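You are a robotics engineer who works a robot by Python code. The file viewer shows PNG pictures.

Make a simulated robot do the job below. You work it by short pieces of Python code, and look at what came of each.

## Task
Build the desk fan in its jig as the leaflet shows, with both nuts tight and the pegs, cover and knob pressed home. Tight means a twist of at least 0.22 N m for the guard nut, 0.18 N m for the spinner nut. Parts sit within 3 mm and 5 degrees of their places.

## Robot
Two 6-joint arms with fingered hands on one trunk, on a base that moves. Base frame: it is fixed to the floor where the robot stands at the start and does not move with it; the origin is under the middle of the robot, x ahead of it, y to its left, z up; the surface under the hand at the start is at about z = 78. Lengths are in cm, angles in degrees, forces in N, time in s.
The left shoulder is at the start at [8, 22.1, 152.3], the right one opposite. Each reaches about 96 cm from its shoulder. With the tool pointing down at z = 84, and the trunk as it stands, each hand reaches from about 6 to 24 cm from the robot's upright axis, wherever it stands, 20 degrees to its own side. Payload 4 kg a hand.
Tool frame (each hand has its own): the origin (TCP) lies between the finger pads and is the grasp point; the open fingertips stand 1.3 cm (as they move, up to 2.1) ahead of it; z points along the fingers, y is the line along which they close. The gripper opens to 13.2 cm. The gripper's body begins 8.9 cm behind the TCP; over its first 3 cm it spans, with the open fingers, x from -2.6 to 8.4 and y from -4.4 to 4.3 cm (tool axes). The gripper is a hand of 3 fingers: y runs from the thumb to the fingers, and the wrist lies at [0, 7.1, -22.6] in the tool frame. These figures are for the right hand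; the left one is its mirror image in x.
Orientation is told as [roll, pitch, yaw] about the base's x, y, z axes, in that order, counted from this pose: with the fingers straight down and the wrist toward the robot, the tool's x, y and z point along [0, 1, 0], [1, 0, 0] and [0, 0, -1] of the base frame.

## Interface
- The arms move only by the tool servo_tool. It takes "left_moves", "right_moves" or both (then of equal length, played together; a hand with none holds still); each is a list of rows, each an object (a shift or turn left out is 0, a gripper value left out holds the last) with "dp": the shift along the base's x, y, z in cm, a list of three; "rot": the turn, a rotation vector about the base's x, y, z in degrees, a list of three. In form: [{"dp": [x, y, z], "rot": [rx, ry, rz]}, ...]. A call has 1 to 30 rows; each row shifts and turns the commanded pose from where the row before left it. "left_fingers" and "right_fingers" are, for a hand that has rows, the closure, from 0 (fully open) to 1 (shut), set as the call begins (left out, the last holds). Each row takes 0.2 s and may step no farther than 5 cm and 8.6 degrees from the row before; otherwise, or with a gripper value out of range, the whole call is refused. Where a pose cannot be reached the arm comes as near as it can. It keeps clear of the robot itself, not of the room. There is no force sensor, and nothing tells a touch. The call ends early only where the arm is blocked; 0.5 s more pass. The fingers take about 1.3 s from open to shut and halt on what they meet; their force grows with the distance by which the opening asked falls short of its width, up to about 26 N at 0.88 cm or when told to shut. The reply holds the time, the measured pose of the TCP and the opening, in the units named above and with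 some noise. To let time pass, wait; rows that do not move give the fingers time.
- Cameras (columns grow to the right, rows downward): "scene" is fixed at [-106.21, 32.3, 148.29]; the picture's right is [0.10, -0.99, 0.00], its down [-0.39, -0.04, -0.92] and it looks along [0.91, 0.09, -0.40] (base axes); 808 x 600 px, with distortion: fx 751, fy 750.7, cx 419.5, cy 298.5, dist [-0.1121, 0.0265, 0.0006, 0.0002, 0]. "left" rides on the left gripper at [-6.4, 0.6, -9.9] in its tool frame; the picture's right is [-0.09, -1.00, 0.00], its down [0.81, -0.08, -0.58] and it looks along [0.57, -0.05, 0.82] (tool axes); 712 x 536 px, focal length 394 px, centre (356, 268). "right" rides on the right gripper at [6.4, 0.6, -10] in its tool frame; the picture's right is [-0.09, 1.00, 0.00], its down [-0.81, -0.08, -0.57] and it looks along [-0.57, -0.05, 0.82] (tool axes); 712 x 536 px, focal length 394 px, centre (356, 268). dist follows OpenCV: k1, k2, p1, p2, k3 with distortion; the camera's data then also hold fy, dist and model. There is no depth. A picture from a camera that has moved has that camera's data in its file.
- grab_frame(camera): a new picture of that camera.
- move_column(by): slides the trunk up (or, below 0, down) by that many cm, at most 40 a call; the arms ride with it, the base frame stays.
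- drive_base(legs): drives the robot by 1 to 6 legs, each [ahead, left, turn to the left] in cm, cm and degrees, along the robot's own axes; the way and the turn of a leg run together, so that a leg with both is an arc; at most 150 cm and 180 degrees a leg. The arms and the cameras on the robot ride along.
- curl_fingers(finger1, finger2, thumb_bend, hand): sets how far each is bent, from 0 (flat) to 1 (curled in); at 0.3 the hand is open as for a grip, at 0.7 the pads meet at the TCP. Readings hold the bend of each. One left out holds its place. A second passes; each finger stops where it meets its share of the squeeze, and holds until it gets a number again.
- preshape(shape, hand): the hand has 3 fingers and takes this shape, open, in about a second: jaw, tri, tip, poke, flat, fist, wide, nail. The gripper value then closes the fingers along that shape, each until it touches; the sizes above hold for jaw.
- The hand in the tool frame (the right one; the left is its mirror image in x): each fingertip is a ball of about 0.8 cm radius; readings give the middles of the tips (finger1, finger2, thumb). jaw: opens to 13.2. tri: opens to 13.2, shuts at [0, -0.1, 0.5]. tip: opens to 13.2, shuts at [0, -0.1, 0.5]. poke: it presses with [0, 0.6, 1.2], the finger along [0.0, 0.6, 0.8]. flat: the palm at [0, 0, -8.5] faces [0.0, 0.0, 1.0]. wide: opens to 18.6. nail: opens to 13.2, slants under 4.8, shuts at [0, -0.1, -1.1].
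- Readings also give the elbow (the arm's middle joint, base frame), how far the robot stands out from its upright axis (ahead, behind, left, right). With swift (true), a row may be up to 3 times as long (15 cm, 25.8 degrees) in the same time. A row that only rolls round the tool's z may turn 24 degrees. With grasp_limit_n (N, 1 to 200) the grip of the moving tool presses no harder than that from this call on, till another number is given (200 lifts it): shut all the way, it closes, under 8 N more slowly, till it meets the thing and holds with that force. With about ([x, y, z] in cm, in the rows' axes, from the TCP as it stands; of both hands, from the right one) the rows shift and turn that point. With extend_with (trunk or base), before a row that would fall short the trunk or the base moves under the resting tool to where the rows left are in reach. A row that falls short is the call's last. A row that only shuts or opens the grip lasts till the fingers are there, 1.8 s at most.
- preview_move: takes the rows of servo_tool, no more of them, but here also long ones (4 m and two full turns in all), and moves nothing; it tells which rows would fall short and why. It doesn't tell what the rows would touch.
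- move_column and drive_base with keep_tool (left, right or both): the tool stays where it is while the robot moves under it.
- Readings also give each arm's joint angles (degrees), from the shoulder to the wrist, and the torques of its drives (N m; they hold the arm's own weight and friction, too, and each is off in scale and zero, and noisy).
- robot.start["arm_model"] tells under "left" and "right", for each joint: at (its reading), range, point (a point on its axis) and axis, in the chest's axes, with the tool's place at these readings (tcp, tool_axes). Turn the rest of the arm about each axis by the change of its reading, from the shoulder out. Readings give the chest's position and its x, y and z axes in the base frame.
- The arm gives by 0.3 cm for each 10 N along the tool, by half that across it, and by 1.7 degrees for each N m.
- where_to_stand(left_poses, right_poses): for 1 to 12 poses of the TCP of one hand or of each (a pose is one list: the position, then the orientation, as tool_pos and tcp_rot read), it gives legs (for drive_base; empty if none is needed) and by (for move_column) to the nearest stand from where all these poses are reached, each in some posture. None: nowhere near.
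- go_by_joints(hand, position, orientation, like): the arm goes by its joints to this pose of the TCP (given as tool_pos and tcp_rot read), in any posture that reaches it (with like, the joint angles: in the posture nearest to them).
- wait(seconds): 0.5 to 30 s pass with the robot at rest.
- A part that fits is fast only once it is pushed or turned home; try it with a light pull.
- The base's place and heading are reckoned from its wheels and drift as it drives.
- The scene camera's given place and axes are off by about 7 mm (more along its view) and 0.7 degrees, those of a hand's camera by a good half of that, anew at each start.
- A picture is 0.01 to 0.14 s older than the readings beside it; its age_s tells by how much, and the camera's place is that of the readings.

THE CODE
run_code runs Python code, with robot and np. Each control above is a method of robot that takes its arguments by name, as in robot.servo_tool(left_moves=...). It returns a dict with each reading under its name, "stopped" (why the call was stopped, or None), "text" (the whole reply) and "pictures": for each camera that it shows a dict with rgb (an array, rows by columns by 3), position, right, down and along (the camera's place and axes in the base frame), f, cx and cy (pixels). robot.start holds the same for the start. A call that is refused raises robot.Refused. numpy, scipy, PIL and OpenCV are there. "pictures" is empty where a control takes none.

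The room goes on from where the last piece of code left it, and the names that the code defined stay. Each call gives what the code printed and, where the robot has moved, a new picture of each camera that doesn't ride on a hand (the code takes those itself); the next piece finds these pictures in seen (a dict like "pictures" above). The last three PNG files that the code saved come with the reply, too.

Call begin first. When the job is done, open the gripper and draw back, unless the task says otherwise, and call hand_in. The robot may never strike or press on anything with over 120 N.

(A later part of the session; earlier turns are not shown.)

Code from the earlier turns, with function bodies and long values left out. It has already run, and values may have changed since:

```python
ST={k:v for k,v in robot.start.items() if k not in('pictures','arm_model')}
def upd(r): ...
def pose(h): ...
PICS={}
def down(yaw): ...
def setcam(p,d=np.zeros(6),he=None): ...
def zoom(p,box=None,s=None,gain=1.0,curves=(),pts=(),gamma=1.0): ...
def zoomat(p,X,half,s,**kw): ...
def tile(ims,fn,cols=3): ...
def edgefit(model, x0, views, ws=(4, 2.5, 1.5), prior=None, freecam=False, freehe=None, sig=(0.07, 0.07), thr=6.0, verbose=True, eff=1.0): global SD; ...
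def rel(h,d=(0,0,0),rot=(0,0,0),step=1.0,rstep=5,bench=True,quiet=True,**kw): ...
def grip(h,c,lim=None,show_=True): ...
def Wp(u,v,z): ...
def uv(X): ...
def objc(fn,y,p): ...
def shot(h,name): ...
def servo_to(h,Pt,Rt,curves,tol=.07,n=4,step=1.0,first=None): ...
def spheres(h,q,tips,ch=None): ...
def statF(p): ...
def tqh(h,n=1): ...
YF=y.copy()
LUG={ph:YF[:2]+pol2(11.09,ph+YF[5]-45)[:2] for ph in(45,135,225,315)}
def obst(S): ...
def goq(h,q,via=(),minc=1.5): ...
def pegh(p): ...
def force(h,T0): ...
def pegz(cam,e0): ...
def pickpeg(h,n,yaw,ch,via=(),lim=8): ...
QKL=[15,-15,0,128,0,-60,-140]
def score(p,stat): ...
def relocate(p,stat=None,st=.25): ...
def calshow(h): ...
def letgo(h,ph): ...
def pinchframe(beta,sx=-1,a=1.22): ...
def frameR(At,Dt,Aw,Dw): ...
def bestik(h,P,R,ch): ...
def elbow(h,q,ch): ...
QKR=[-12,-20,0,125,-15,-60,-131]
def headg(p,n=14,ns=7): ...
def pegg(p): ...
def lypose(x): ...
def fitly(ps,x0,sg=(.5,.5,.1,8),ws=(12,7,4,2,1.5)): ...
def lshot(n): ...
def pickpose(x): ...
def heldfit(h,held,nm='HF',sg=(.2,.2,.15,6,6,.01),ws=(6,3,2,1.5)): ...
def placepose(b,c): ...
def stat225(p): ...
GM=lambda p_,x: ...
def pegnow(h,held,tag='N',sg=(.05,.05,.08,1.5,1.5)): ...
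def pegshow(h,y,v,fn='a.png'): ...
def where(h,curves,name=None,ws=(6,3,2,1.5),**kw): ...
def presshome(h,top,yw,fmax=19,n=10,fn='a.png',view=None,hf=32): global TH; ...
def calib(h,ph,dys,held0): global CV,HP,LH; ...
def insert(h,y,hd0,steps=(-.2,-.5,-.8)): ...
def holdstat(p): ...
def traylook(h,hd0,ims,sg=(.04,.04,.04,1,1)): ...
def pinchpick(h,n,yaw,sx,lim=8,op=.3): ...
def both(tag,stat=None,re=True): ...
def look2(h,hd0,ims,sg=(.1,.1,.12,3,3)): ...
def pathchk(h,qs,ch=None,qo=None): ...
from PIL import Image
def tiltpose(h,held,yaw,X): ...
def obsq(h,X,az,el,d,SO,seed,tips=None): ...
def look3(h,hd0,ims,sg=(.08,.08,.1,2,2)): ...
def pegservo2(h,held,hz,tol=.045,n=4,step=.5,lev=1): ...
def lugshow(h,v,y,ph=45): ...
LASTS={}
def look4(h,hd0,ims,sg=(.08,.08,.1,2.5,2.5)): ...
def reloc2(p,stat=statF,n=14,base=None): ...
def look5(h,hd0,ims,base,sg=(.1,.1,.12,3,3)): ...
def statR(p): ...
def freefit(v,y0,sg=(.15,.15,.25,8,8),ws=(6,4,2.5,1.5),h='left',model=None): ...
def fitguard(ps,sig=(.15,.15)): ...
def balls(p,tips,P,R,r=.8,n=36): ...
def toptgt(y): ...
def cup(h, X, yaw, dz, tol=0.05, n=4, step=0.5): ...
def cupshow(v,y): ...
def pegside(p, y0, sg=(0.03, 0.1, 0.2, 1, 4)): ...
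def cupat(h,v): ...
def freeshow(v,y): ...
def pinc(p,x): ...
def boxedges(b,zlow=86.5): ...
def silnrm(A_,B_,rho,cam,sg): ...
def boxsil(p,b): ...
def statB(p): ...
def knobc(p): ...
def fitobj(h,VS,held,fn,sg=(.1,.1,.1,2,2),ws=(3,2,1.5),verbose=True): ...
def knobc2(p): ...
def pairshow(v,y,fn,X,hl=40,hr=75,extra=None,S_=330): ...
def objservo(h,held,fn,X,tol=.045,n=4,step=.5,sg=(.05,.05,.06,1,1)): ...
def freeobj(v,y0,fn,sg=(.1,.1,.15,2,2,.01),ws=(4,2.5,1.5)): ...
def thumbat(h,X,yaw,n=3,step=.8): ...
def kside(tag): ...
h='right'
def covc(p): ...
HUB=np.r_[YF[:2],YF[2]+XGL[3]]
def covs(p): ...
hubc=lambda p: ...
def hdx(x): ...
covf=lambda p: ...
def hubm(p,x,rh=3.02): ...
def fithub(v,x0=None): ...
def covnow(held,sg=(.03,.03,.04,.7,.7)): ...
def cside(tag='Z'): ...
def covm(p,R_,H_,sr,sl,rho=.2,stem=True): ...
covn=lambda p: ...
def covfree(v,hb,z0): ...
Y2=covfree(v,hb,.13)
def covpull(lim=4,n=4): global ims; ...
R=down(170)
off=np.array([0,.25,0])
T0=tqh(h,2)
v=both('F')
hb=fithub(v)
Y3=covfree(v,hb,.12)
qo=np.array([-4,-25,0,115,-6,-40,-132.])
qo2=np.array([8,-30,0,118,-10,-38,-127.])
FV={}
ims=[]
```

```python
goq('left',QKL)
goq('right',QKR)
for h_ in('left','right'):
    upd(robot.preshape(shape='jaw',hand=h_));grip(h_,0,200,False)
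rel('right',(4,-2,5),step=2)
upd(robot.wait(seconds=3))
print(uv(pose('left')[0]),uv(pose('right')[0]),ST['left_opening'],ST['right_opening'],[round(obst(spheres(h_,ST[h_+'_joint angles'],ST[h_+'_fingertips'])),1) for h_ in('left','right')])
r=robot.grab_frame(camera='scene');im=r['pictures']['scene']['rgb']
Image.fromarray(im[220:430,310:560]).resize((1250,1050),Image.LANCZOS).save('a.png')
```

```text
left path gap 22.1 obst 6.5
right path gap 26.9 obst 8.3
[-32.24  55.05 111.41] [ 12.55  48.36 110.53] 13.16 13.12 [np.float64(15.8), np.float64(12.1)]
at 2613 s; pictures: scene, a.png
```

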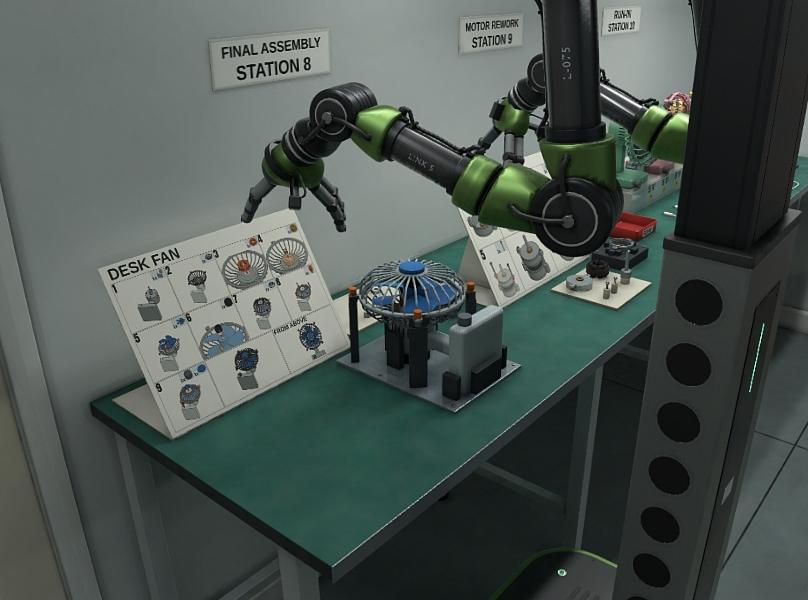

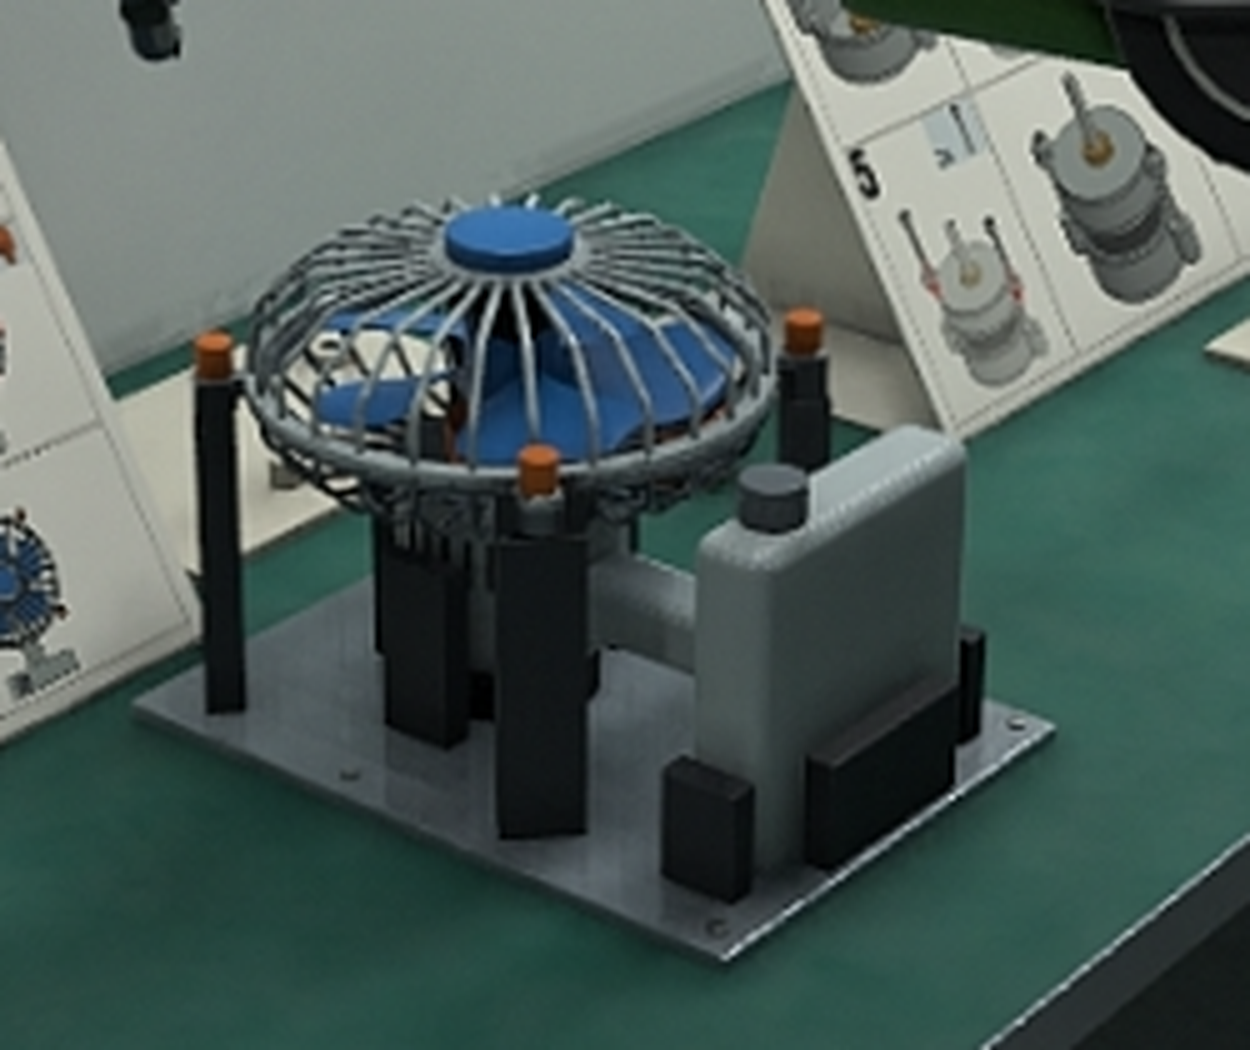

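Request:
hand_in()

```text
Handed in.
```

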